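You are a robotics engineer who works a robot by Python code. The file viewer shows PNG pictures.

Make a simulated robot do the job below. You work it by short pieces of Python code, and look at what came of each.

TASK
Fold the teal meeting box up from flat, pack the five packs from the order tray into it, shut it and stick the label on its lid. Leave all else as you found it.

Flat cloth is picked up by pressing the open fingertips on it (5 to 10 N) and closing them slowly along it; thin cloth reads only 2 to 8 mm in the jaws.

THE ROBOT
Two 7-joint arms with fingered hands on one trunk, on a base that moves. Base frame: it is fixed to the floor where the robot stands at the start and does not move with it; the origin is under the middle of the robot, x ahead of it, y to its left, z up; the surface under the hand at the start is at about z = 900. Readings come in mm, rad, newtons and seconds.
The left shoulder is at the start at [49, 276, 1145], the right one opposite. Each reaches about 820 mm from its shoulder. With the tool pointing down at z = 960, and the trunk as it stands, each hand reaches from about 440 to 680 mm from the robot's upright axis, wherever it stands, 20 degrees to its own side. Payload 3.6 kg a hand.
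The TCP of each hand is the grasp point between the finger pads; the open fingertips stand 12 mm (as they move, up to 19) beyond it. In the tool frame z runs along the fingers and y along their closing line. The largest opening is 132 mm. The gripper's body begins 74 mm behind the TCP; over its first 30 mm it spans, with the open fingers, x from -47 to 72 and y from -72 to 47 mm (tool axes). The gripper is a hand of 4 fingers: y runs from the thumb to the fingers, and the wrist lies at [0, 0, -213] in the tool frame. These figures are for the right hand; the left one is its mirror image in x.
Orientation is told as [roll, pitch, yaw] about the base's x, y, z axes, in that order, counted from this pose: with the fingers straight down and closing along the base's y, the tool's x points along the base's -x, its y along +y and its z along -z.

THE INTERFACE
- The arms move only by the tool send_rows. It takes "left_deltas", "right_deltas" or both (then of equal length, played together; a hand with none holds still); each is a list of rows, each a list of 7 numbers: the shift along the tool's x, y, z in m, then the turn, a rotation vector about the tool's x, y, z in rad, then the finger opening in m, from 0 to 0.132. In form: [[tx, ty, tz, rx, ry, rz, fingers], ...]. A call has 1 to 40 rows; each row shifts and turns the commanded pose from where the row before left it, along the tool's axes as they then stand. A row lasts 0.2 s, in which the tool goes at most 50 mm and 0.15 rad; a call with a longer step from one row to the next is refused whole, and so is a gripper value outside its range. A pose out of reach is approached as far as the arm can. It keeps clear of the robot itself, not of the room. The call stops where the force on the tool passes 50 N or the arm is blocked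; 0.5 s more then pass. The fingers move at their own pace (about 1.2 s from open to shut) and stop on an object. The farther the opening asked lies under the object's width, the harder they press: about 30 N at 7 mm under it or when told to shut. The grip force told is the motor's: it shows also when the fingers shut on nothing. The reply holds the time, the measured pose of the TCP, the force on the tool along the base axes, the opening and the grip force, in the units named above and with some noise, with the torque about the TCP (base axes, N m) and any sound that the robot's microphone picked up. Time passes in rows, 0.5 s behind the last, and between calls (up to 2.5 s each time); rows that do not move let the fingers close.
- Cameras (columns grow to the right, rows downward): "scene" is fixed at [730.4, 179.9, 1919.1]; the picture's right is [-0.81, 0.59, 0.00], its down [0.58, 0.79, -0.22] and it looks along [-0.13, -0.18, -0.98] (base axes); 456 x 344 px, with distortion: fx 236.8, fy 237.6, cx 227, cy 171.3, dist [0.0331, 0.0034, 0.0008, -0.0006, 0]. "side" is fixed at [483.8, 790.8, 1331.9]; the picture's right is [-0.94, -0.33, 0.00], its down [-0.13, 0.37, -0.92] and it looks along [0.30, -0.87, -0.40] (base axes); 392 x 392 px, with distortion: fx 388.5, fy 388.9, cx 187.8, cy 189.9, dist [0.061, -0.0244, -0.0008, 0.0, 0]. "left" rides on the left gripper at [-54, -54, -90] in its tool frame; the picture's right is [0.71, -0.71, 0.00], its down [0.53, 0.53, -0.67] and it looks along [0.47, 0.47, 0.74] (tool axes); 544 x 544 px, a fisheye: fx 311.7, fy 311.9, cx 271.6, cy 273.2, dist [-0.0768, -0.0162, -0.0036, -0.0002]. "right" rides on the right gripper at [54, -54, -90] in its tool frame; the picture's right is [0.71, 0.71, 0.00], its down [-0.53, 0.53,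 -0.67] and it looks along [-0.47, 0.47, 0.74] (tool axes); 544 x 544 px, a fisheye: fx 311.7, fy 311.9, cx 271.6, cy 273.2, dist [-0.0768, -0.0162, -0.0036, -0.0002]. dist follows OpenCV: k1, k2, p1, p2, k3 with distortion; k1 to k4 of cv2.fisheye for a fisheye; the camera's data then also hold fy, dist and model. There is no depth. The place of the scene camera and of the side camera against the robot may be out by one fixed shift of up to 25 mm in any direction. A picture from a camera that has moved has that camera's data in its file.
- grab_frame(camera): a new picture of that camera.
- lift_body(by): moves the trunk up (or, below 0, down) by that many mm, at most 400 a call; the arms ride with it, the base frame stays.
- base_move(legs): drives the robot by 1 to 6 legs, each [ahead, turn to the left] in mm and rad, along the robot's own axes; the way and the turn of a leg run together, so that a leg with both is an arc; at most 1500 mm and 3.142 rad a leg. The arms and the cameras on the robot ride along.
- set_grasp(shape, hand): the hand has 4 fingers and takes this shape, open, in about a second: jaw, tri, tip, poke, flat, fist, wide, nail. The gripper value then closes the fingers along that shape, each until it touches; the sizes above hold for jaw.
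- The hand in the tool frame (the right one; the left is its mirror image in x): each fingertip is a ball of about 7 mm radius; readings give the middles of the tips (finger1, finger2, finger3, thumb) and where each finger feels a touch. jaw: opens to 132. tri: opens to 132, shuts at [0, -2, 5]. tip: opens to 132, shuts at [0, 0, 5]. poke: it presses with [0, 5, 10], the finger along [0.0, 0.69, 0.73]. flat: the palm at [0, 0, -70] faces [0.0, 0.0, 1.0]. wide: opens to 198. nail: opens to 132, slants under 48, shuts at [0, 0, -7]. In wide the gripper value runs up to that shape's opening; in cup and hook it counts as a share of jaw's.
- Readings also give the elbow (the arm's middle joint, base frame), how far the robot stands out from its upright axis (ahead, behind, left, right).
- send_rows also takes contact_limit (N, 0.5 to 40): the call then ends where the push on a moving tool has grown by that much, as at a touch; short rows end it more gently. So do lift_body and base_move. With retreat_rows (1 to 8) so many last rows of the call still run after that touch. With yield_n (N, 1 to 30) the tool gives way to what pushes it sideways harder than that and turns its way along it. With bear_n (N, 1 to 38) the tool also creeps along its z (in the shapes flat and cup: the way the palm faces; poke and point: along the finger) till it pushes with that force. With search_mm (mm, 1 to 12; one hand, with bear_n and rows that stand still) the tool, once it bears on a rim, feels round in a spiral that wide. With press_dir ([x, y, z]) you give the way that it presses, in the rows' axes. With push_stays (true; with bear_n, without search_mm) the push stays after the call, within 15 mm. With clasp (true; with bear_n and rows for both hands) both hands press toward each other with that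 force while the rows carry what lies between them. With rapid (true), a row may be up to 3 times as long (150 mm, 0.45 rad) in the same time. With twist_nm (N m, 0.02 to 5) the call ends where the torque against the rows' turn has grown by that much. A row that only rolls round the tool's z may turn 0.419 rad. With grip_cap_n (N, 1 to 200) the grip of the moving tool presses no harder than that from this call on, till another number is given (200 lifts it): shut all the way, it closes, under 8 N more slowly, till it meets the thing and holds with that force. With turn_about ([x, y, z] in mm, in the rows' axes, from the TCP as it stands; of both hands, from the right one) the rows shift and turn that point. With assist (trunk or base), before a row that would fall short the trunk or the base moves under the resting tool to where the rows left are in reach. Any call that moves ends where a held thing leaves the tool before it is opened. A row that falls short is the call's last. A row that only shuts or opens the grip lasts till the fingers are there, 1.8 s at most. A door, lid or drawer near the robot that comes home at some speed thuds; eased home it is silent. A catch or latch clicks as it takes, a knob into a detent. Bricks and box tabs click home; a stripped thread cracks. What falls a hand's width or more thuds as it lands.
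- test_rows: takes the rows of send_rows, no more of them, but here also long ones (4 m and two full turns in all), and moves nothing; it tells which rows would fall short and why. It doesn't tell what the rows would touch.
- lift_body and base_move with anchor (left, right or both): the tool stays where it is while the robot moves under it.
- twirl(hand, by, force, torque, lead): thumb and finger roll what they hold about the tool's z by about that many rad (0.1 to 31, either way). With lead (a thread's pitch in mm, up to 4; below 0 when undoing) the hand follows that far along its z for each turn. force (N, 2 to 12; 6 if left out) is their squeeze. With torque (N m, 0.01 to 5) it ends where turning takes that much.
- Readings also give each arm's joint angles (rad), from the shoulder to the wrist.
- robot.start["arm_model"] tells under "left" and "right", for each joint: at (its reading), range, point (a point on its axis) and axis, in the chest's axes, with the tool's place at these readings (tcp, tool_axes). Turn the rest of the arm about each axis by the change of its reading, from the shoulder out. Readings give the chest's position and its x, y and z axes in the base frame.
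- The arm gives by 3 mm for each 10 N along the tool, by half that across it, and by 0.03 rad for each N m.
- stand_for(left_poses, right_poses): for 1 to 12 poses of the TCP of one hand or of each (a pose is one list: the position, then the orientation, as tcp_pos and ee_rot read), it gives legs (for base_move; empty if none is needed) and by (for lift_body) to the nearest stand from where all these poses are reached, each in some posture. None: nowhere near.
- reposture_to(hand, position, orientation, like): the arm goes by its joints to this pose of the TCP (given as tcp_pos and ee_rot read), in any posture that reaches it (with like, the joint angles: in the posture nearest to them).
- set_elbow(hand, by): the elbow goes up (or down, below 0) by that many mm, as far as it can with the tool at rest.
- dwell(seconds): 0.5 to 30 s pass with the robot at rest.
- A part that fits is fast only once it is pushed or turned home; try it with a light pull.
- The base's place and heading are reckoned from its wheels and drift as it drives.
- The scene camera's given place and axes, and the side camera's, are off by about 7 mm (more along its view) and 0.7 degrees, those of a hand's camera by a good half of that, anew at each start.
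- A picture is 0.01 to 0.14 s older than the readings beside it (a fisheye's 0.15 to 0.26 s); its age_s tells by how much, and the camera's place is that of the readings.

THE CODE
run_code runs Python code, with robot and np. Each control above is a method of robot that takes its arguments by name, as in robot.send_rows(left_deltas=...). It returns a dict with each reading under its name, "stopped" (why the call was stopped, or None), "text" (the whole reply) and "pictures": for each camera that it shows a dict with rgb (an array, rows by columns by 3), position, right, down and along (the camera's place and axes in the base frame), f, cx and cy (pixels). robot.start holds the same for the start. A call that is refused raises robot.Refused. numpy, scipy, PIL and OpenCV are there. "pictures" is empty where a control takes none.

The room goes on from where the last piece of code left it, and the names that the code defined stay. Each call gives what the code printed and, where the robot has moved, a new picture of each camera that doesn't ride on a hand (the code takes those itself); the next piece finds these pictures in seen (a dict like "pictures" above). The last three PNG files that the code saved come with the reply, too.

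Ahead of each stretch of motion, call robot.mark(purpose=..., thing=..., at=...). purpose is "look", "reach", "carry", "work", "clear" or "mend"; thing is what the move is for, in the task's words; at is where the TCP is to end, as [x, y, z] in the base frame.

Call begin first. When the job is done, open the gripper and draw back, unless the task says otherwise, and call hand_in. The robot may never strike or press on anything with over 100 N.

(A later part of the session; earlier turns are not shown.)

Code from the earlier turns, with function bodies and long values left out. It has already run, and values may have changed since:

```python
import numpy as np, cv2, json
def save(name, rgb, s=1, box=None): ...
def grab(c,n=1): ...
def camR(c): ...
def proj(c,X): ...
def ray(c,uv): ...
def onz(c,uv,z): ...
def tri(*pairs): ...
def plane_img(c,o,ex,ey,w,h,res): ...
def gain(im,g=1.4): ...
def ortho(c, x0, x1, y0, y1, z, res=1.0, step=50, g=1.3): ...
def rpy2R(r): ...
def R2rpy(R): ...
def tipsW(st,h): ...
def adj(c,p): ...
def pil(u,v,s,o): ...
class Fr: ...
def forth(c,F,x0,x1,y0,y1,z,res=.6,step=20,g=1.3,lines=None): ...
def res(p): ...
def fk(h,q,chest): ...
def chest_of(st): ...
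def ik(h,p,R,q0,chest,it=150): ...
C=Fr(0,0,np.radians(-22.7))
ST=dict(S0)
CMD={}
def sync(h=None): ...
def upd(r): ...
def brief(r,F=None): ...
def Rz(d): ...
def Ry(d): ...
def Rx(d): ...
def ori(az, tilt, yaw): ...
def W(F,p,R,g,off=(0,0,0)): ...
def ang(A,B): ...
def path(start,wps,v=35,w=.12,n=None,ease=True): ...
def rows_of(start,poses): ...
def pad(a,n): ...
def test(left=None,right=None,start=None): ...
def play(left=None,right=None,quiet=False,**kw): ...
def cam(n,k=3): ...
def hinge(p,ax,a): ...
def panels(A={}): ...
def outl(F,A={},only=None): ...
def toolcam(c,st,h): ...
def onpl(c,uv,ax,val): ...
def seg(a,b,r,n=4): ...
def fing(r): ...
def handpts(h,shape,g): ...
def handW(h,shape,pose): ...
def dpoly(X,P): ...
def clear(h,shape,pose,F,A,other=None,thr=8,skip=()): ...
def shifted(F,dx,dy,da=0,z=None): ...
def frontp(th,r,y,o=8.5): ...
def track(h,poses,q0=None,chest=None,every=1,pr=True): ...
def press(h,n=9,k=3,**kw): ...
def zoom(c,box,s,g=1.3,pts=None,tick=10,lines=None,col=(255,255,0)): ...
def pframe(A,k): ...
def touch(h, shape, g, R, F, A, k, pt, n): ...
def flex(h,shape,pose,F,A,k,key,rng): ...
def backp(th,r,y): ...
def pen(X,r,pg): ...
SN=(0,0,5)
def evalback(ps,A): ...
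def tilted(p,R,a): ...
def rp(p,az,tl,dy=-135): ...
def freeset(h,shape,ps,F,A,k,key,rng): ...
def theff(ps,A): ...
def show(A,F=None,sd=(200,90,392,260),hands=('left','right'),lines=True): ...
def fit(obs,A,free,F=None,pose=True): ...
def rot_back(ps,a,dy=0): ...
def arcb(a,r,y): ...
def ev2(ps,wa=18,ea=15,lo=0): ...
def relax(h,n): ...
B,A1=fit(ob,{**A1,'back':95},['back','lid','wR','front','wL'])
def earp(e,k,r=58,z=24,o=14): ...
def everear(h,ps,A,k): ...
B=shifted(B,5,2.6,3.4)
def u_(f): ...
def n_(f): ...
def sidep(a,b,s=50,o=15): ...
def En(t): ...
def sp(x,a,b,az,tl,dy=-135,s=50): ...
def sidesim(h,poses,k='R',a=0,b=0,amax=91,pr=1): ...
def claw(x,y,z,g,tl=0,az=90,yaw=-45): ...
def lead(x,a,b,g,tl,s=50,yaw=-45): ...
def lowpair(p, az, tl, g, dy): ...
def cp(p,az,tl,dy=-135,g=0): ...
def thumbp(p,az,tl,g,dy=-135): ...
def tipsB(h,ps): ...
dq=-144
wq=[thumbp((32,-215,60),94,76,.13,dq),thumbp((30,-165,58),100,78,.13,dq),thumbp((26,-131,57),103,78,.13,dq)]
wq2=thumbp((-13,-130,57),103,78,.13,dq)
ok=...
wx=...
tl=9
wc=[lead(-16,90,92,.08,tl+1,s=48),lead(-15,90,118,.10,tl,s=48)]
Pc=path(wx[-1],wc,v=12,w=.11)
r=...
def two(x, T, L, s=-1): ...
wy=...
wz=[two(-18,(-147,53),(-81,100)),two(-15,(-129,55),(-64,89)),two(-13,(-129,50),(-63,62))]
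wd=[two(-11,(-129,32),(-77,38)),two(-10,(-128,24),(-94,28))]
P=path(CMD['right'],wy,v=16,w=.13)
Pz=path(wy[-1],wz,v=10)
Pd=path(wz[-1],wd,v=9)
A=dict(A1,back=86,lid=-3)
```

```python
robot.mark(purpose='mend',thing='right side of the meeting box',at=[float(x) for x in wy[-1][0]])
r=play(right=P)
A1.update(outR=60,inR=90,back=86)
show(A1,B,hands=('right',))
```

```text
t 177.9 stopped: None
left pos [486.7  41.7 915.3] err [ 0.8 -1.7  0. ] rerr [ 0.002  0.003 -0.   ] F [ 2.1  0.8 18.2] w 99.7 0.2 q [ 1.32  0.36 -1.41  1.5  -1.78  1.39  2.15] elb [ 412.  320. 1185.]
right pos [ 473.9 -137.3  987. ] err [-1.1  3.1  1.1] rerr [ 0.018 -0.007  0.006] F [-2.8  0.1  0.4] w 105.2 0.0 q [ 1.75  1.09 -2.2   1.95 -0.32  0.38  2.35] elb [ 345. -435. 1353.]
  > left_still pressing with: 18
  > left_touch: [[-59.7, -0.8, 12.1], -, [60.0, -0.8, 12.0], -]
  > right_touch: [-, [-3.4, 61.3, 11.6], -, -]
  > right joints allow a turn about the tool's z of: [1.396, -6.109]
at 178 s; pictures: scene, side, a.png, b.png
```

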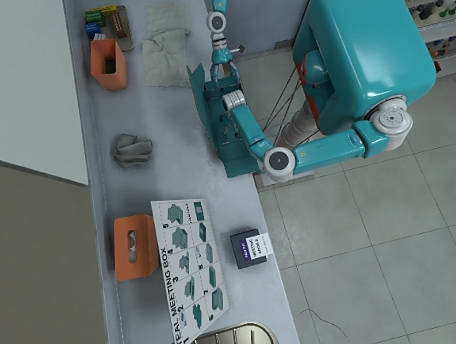

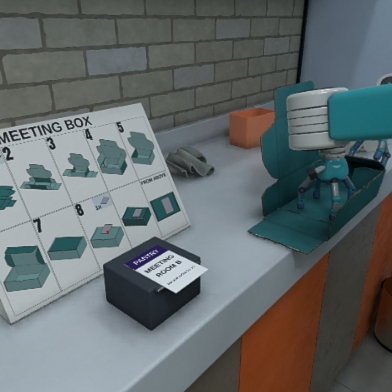

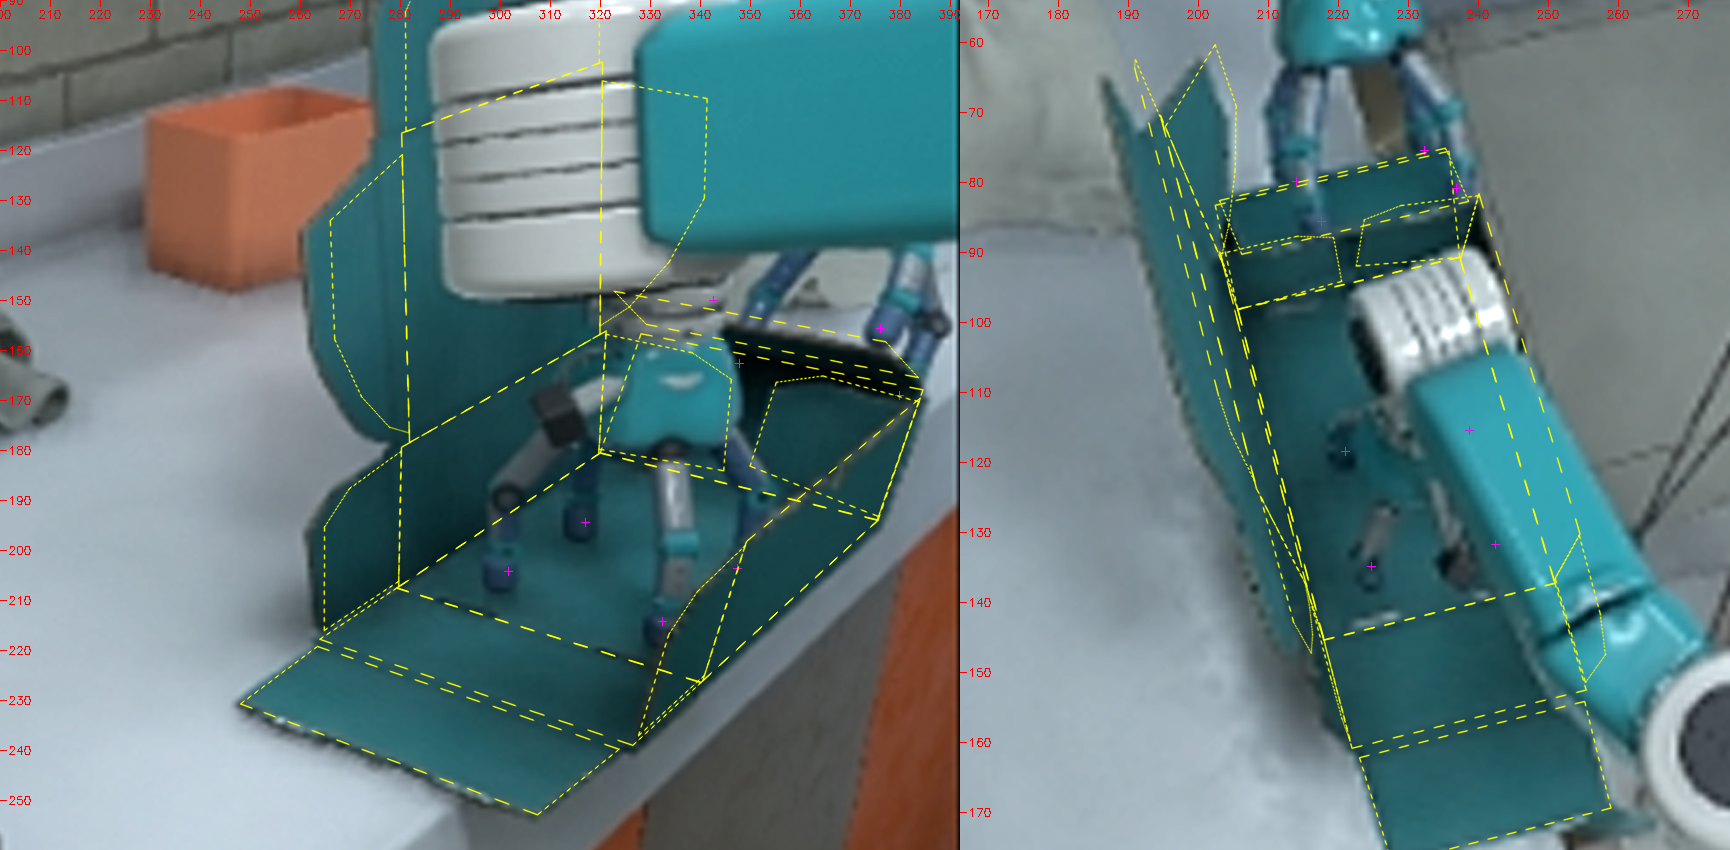

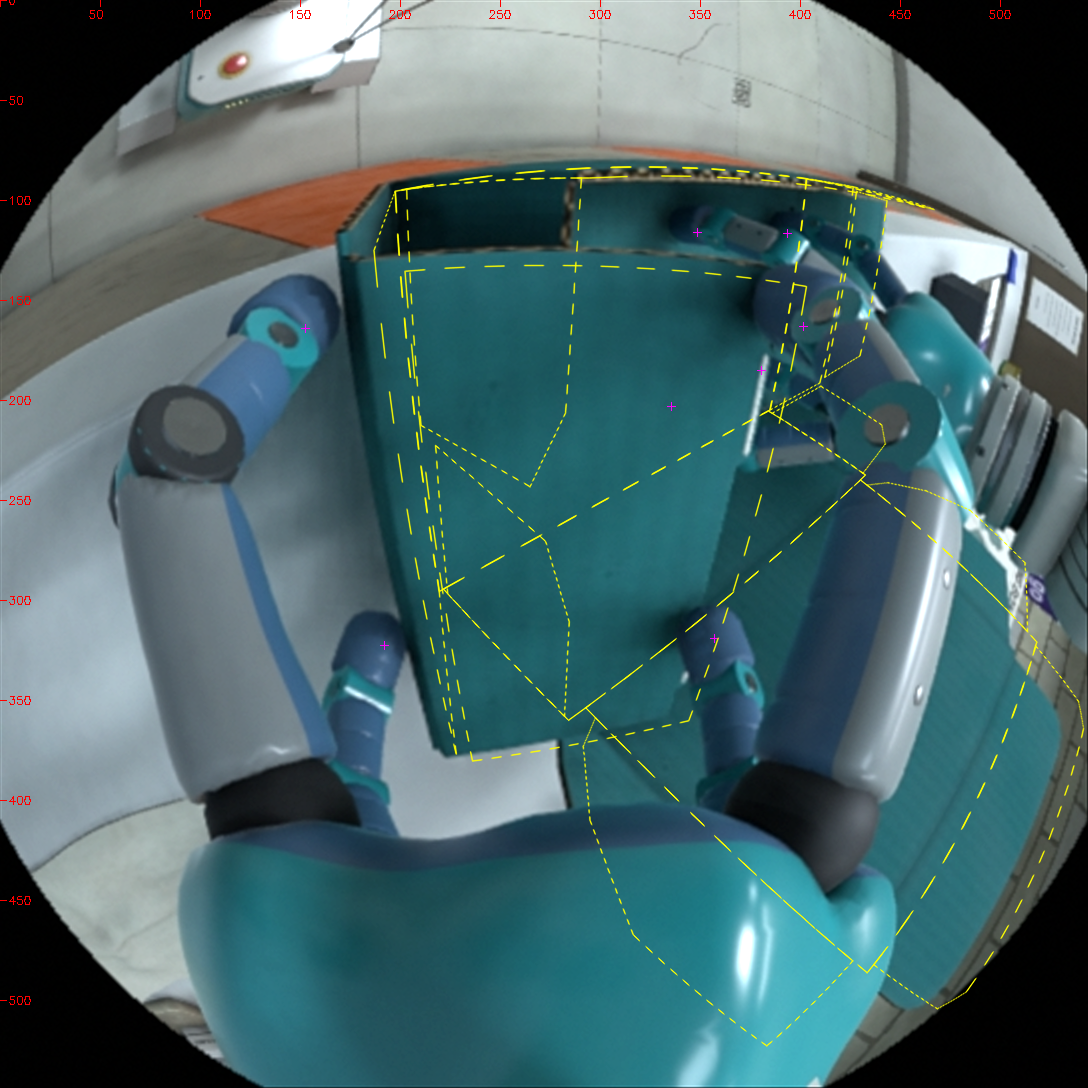

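```python
c=cam('left',6)
ln=[]
for bk in(76,80,84,88):
    ln.append(B.w(panels(dict(A1,back=bk,ebR=88))['ebR'][:2]))
for fr in(80,84,88):
    ln.append(B.w(panels(dict(A1,front=fr,efR=88))['efR'][:2]))
ln.append(B.w(panels(A1)['floor'][:2]))
save('a.png',np.vstack([zoom(c,(180,385,390,440),8,tick=20,g=1.8),zoom(c,(180,385,390,440),8,tick=20,g=1.8,lines=ln)]))
obs=[('r',566,182,'front',0),('r',383,186,'outR',0),('r',340,232,'outR',3),('r',555,738,'back',1),('r',865,485,'back',2),('r',1058,722,'tuck',(3,4)),('r',912,1003,'tuck',2),('r',600,256,'inR',(0,3)),('r',725,520,'inR',(2,3)),('d',237,702,'inL',2),('d',540,815,'inL',3),('s',1103,77,'tuck',2),('s',1205,62,'wR',4)]
B2,A2=fit(obs,dict(A1,back=80,lid=-3,outR=54),['front','outR','inR','back','lid','wR','tuck'])
```

```text
shift [-1.4 -4.  -0.3] {'front': 85.2, 'outR': 58.5, 'inR': 95.8, 'back': 81.3, 'lid': -8.1, 'wR': 58.9, 'tuck': 21.5} C [492.1  -6.  902. ] 0.3
res [[1.7, -0.1], [-0.1, 0.1], [0.1, 1.9], [0.4, -2.2], [-3.7, -0.5], [1.4, 0.0], [10.5, 0.5], [0.5, 0.0], [-0.1, 0.0], [2.5, -0.7], [0.2, -1.3], [-0.3, -1.3], [-0.4, 0.4]]
at 178 s; pictures: a.png
```

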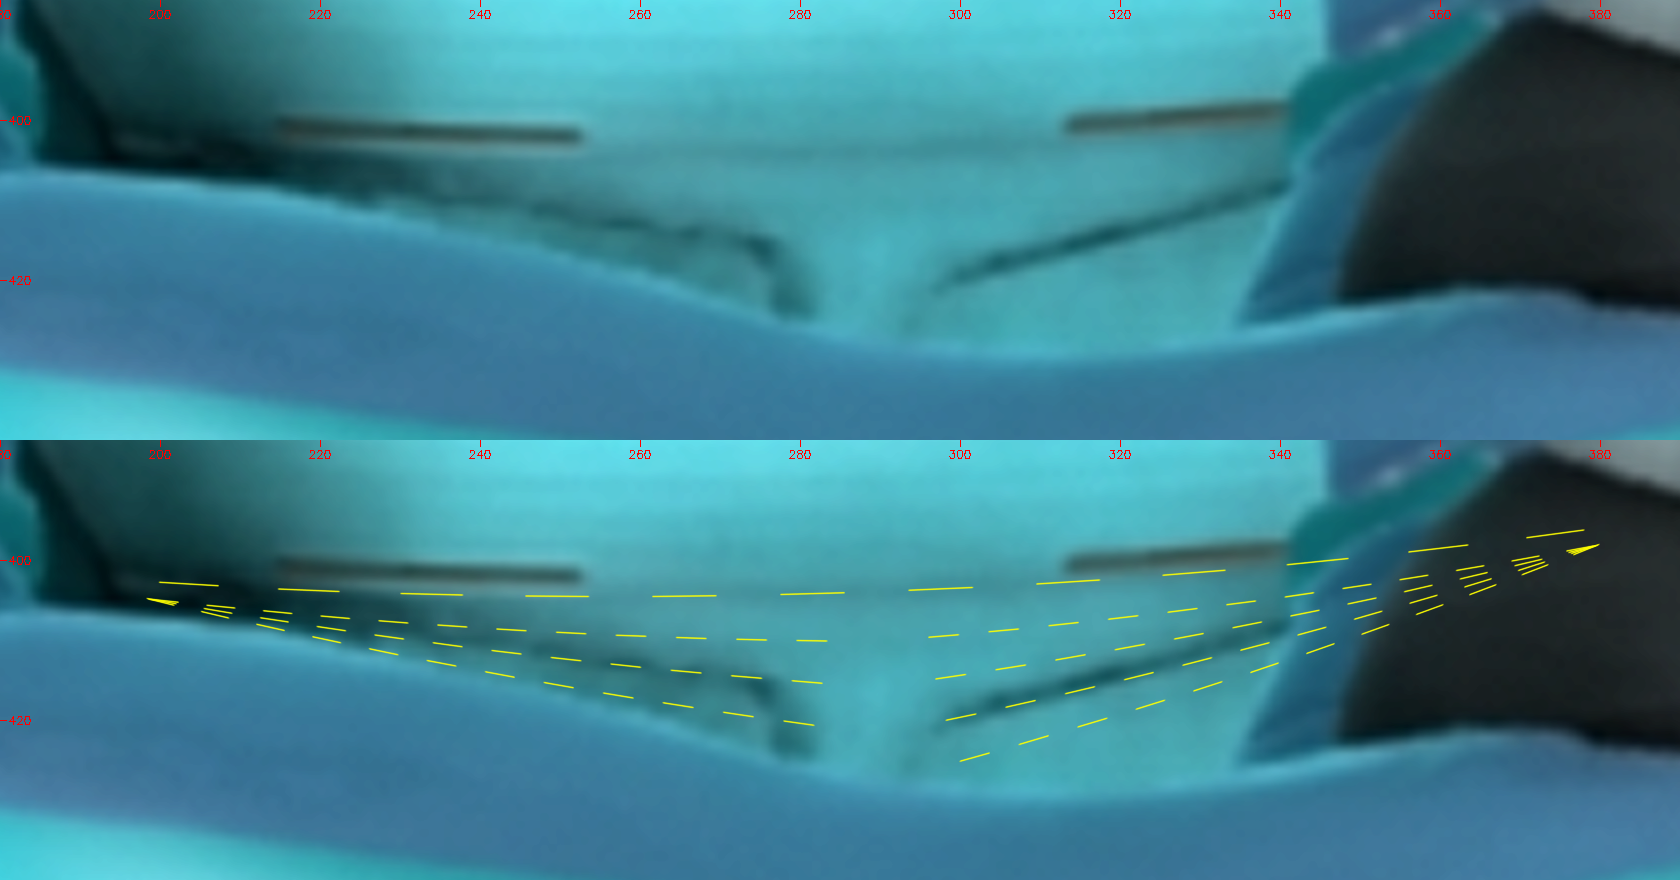

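```python
wz=[two(-18,(-147,54),(-81,106)),two(-15,(-130,55),(-64,95)),two(-13,(-130,50),(-63,62))]
robot.mark(purpose='work',thing='right inner panel of the meeting box',at=[float(x) for x in wz[-1][0]])
r=play(right=path(wy[-1],wz,v=9),contact_limit=24)
A1.update(outR=90,inR=118,back=86,lid=-3)
show(A1,B,hands=('left','right'))
```

```text
t 179.8 stopped: stopped in row 5 (right hand): the held thing left the tool; the commanded pose is now the measured one
left pos [486.9  41.6 914.9] err [ 1.  -1.8 -0.4] rerr [-0.003  0.002  0.001] F [ 0.8 -0.  16.2] w 99.3 0.0 q [ 1.32  0.36 -1.41  1.51 -1.79  1.39  2.15] elb [ 413.  319. 1185.]
right pos [ 478.5 -110.3  985.7] err [ -3.  -10.7  22.8] rerr [ 0.481 -0.005 -0.005] F [ 0.6 -0.3  0.5] w 94.3 0.0 q [ 1.82  0.98 -2.25  1.94 -0.3   0.3   2.44] elb [ 365. -402. 1367.]
  > left_still pressing with: 18
  > left_touch: [[-59.5, -1.1, 11.8], [-0.6, 60.2, 12.6], [59.5, -1.1, 12.9], [-1.0, -60.8, 12.2]]
  > right_touch: [-, [-3.7, 55.6, 13.1], -, -]
  > right joints allow a turn about the tool's z of: [1.396, -6.283]
  > stopped in row 5 (right hand): the held thing left the tool; the commanded pose is now the measured one
at 180 s; pictures: scene, side, a.png, b.png, c.png
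```

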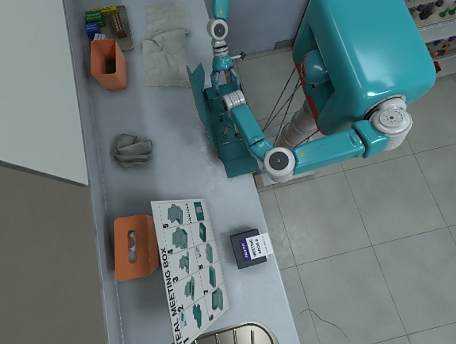

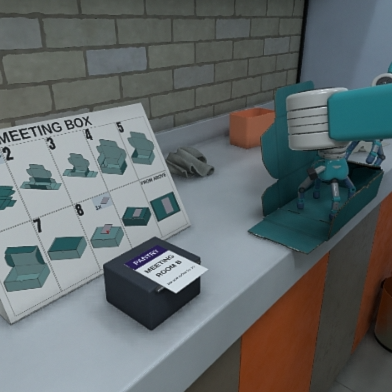

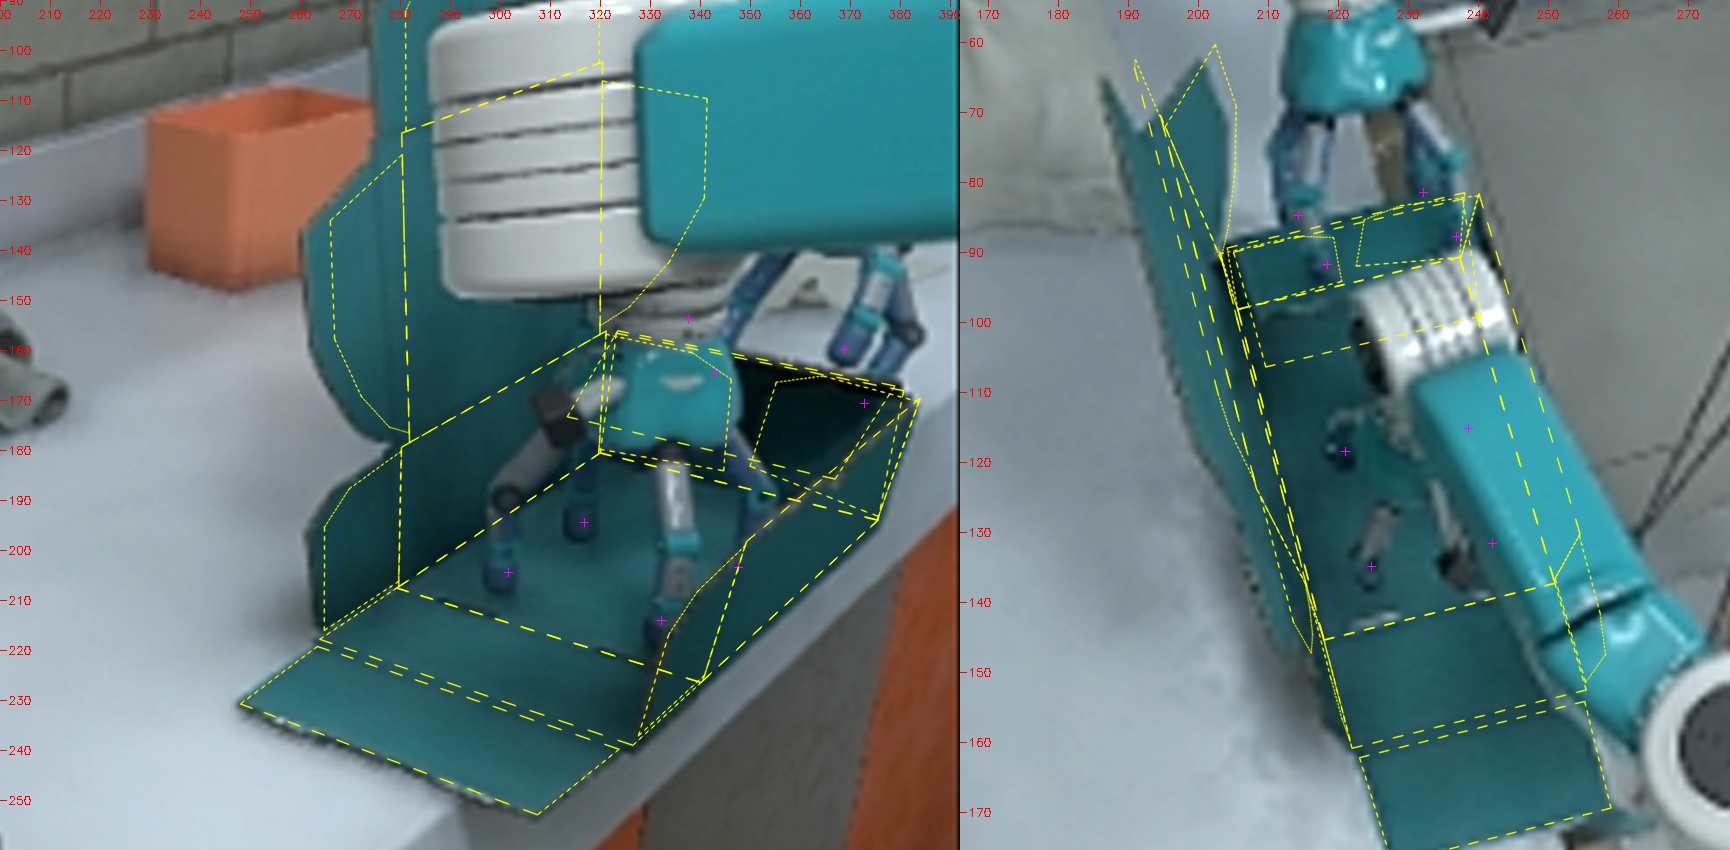

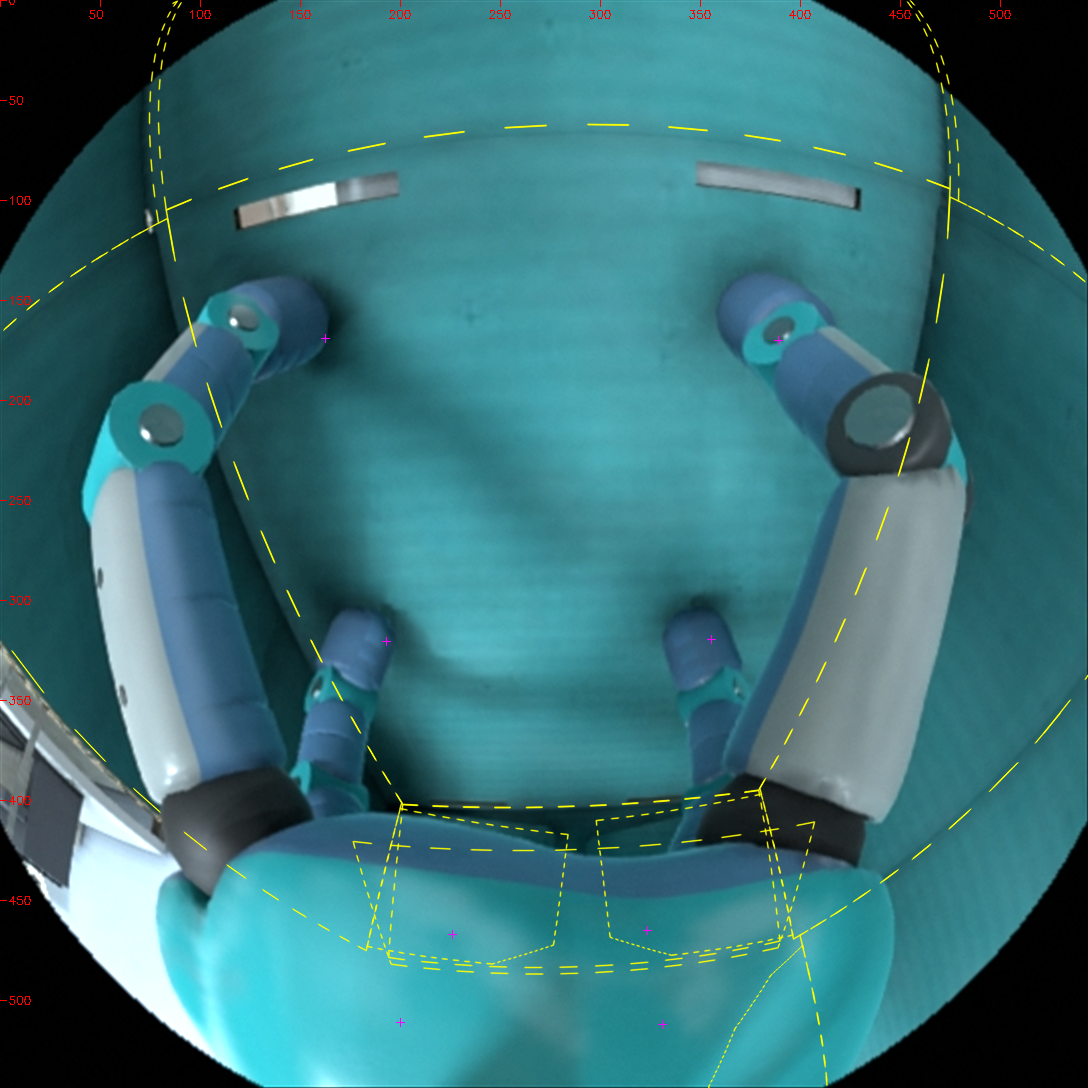

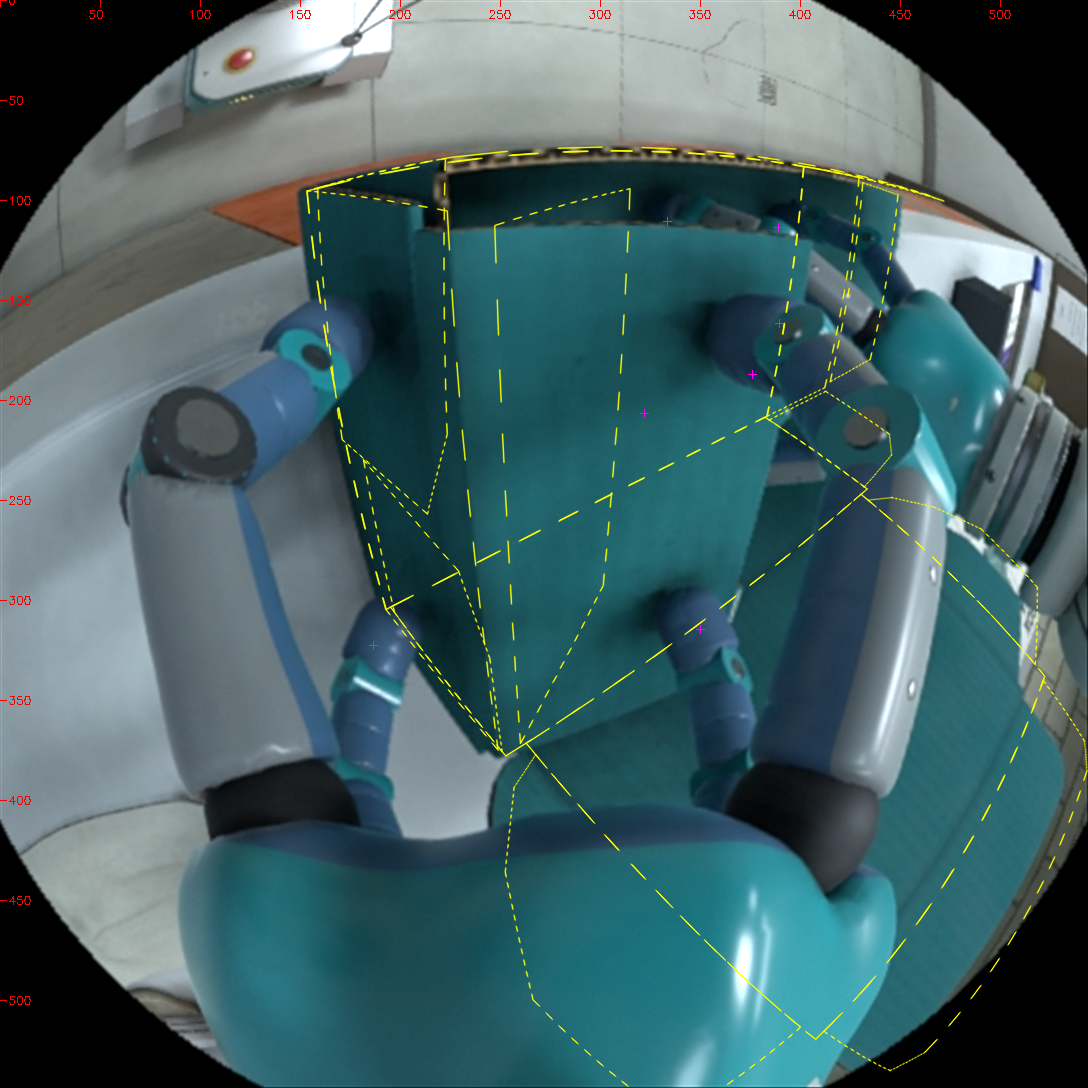

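```python
print(CMD['right'][2], B.l(tipsW(ST,'right')).round().tolist())
p0,R0,g0=CMD['right']; CMD['right']=(p0,R0,.09)
wz=[two(-15,(-129.5,55),(-66,90)),two(-13,(-129.5,50),(-63,62))]
r=play(right=path(CMD['right'],wz,v=8,w=.1),contact_limit=24)
print(B.l(tipsW(ST,'right')).round().tolist())
A1.update(outR=90,inR=118,back=84,lid=-6)
show(A1,B,hands=('left','right'))
```

```text
0.08226006440887103 [[-57.0, -72.0, 104.0], [22.0, -74.0, 103.0], [26.0, -140.0, 55.0], [-54.0, -135.0, 56.0]]
t 181.7 stopped: None
left pos [486.9  41.4 915.2] err [ 1.  -2.  -0.1] rerr [0.001 0.001 0.003] F [ 1.4 -0.5 17.6] w 99.2 0.0 q [ 1.32  0.36 -1.41  1.5  -1.78  1.39  2.15] elb [ 416.  319. 1186.]
right pos [481.7 -98.7 963.6] err [0.2 0.6 0.7] rerr [-0.001 -0.     0.001] F [-0.9  0.2  0.1] w 76.3 0.0 q [ 2.16  0.44 -2.56  1.86 -0.28  0.3   2.82] elb [ 376. -227. 1430.]
  > left_still pressing with: 18
  > left_touch: [[-59.3, -0.6, 12.2], -, [58.8, -1.2, 12.0], -]
  > right_touch: [[45.0, -4.0, 13.3], [-4.5, 43.6, 12.6], -, -]
  > right joints allow a turn about the tool's z of: [0.175, -6.283]
[[-44.0, -65.0, 62.0], [18.0, -66.0, 62.0], [21.0, -127.0, 51.0], [-45.0, -127.0, 51.0]]
at 185 s; pictures: scene, side, a.png, b.png, c.png
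```

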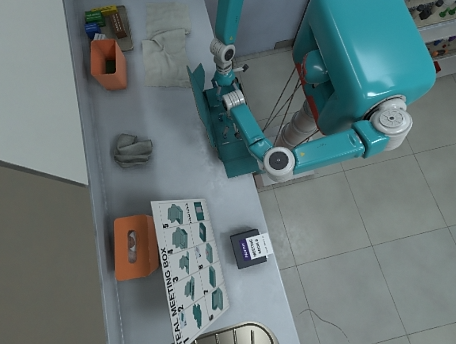

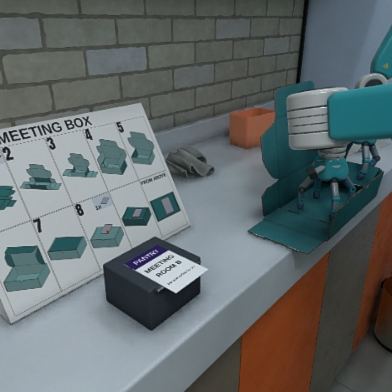

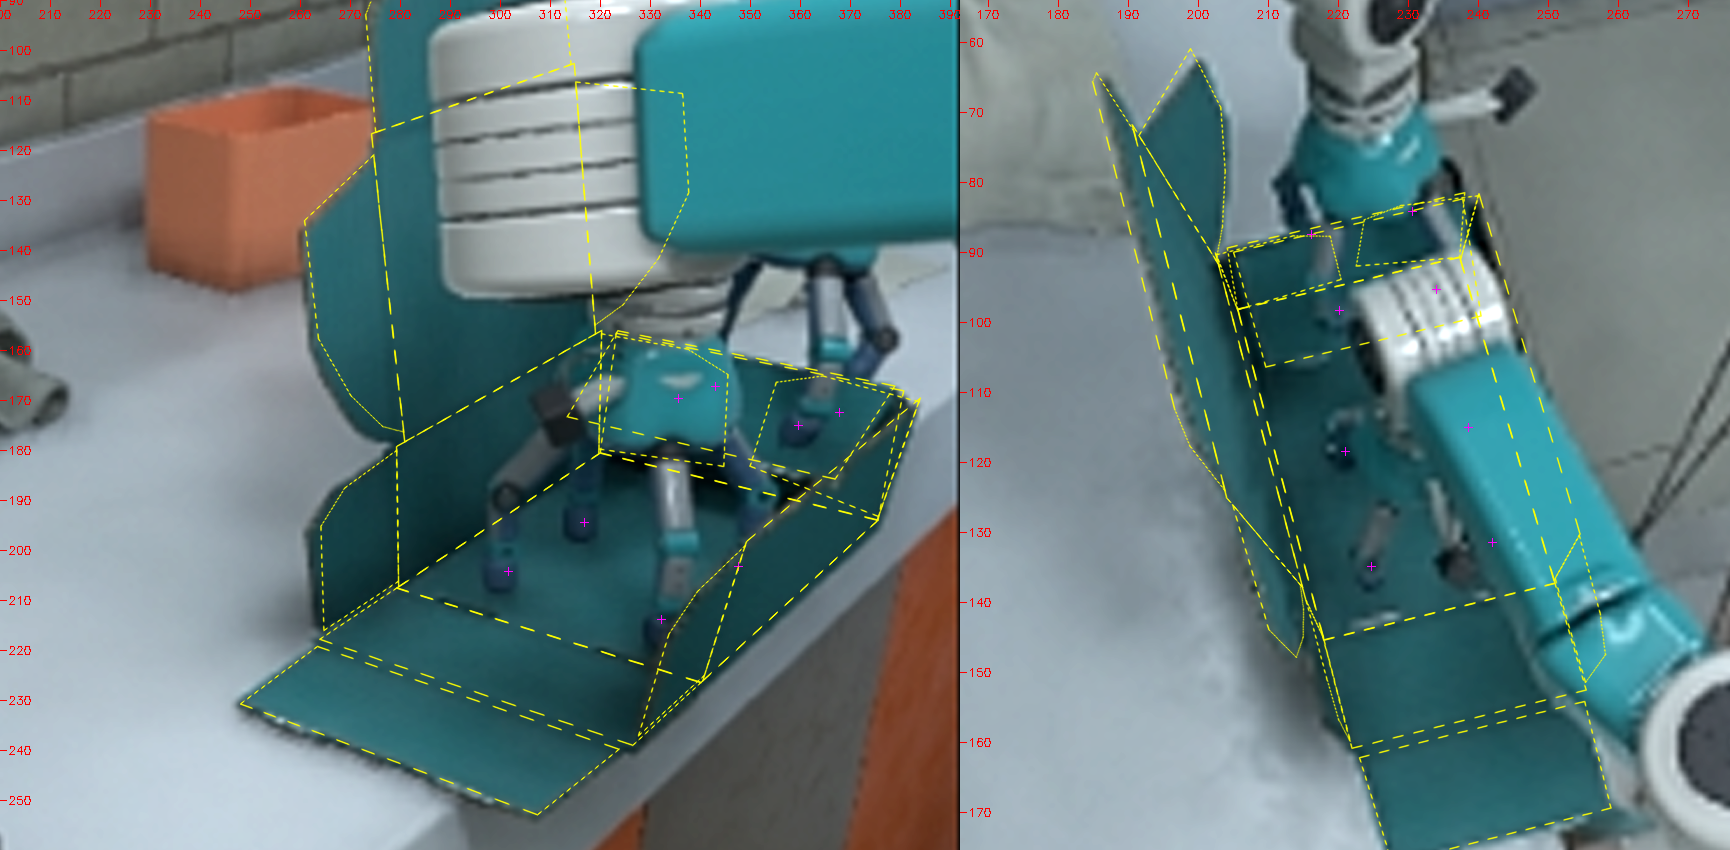

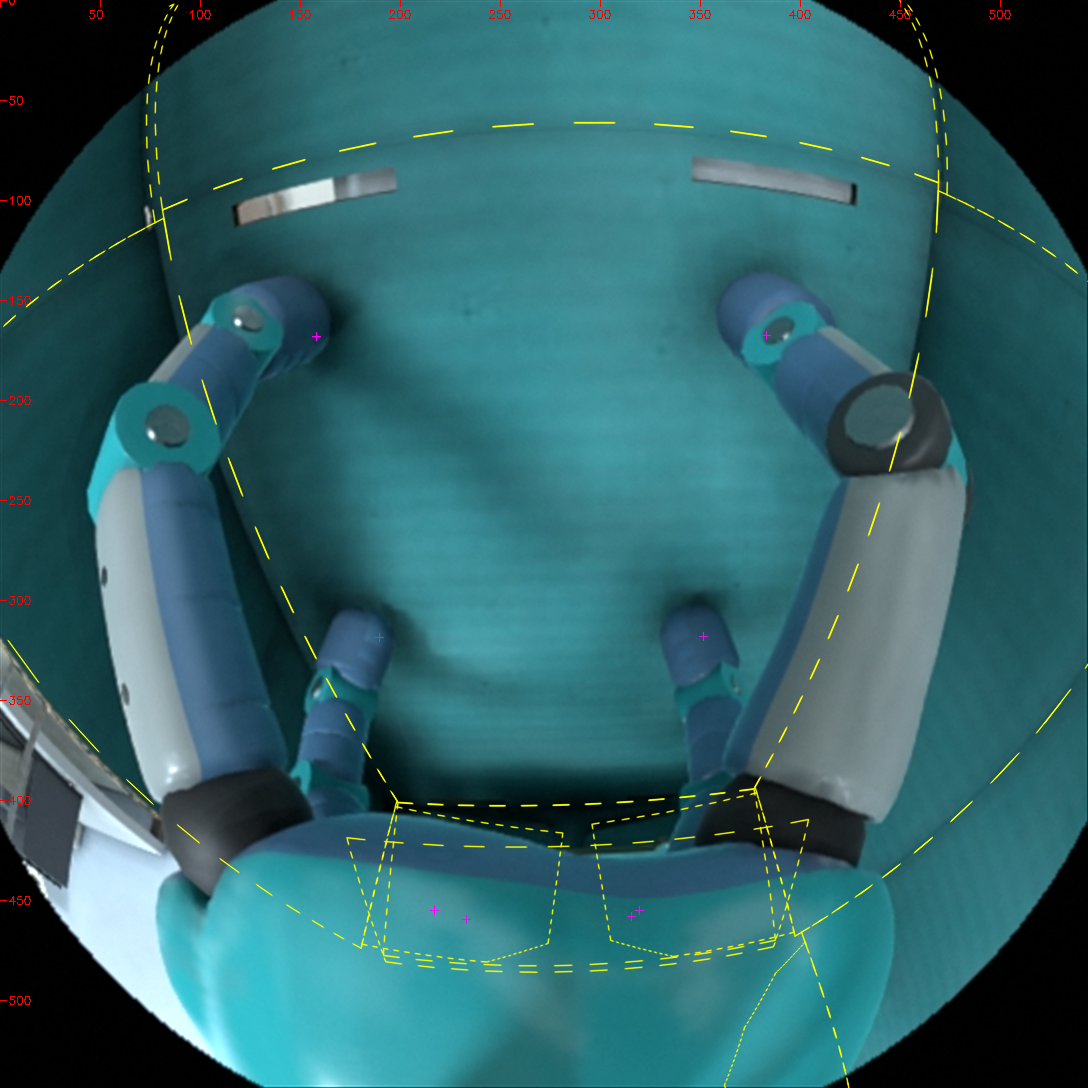

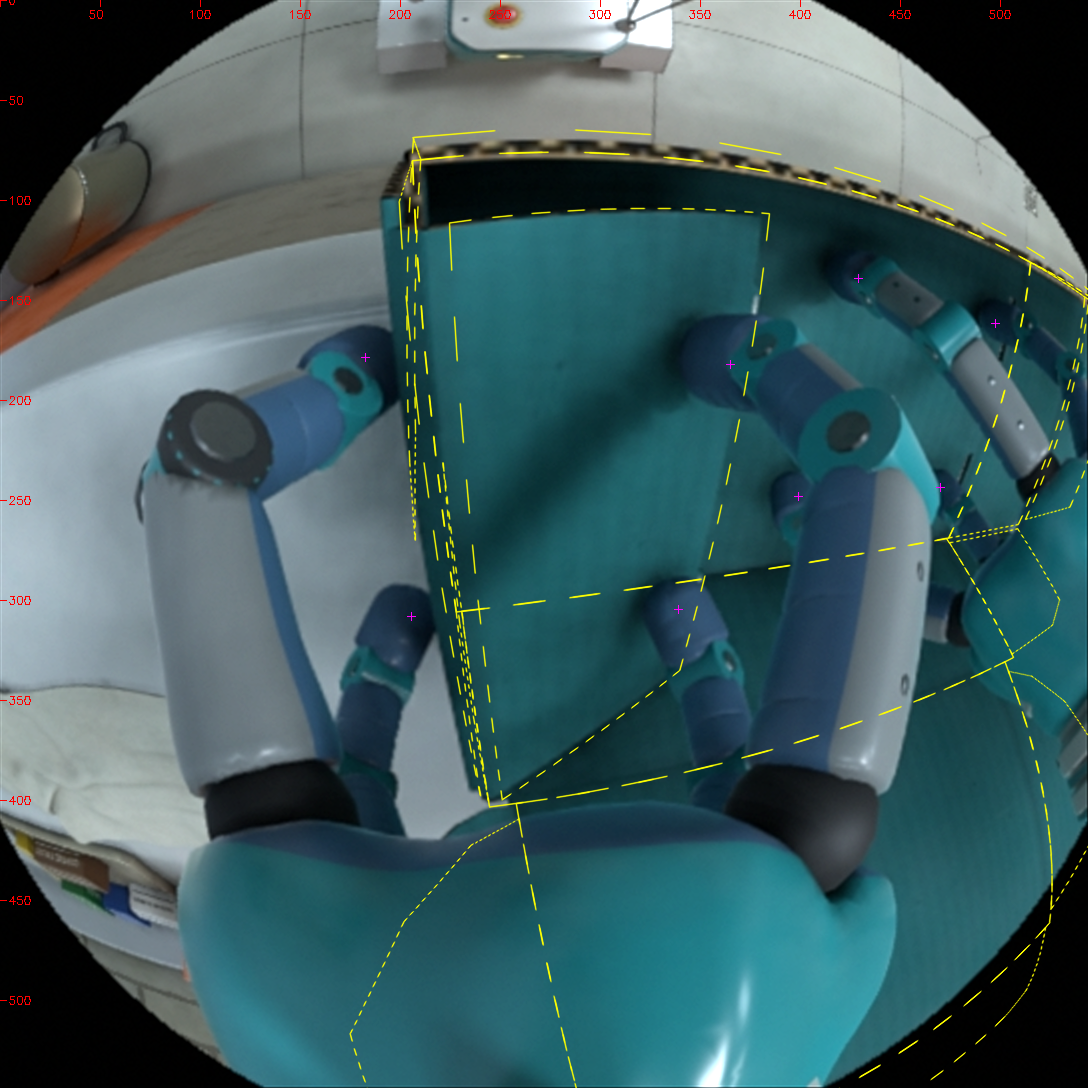

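```python
wd=[two(-11,(-129.5,33),(-76,40)),two(-8,(-129,24),(-93,29)),claw(-7,-114.5,22,.012,8)]
robot.mark(purpose='work',thing='right inner panel of the meeting box, tabs into the slots',at=[float(x) for x in wd[-1][0]])
P=path(CMD['right'],wd,v=7,w=.1,n=10)
r=play(right=P+[(wd[-1][0],wd[-1][1],0)]*2)
print(B.l(tipsW(ST,'right')).round().tolist()); print([l for l in r['text'].split('\n') if 'sound' in l.lower() or 'click' in l.lower()])
A1.update(outR=90,inR=180,back=89,front=89,lid=-6)
show(A1,B,hands=('left','right'))
```

```text
t 187.6 stopped: None
left pos [484.8  43.  915.9] err [-1.1 -0.4  0.6] rerr [0.002 0.001 0.003] F [ 4.5 -2.2 17.4] w 99.4 0.2 q [ 1.32  0.35 -1.41  1.48 -1.78  1.39  2.14] elb [ 413.  316. 1190.]
right pos [ 486.6 -106.7  944.7] err [-1.1 10.6 15.7] rerr [ 0.037 -0.017  0.017] F [-7.7 16.4 32.8] w 63.8 4.9 q [ 2.08  0.47 -2.54  1.83 -0.48  0.28  2.94] elb [ 387. -242. 1409.]
  > left_mean force: [2.5, -3.88, 17.23]
  > left_still pressing with: 18
  > left_touch: [[-57.9, -1.5, 12.4], -, [61.0, -0.5, 11.9], -]
  > right_mean force: [-1.12, 16.91, 32.47]
  > right_touch: [[44.1, -4.1, 11.6], [-3.6, 40.2, 10.4], [-32.2, 4.4, 5.3], [4.0, -31.5, 4.9]]
  > right joints allow a turn about the tool's z of: [0.0, -6.283]
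[[-39.0, -74.0, 43.0], [19.0, -75.0, 44.0], [18.0, -129.0, 34.0], [-32.0, -128.0, 33.0]]
[]
at 188 s; pictures: scene, side, a.png, b.png, c.png
```

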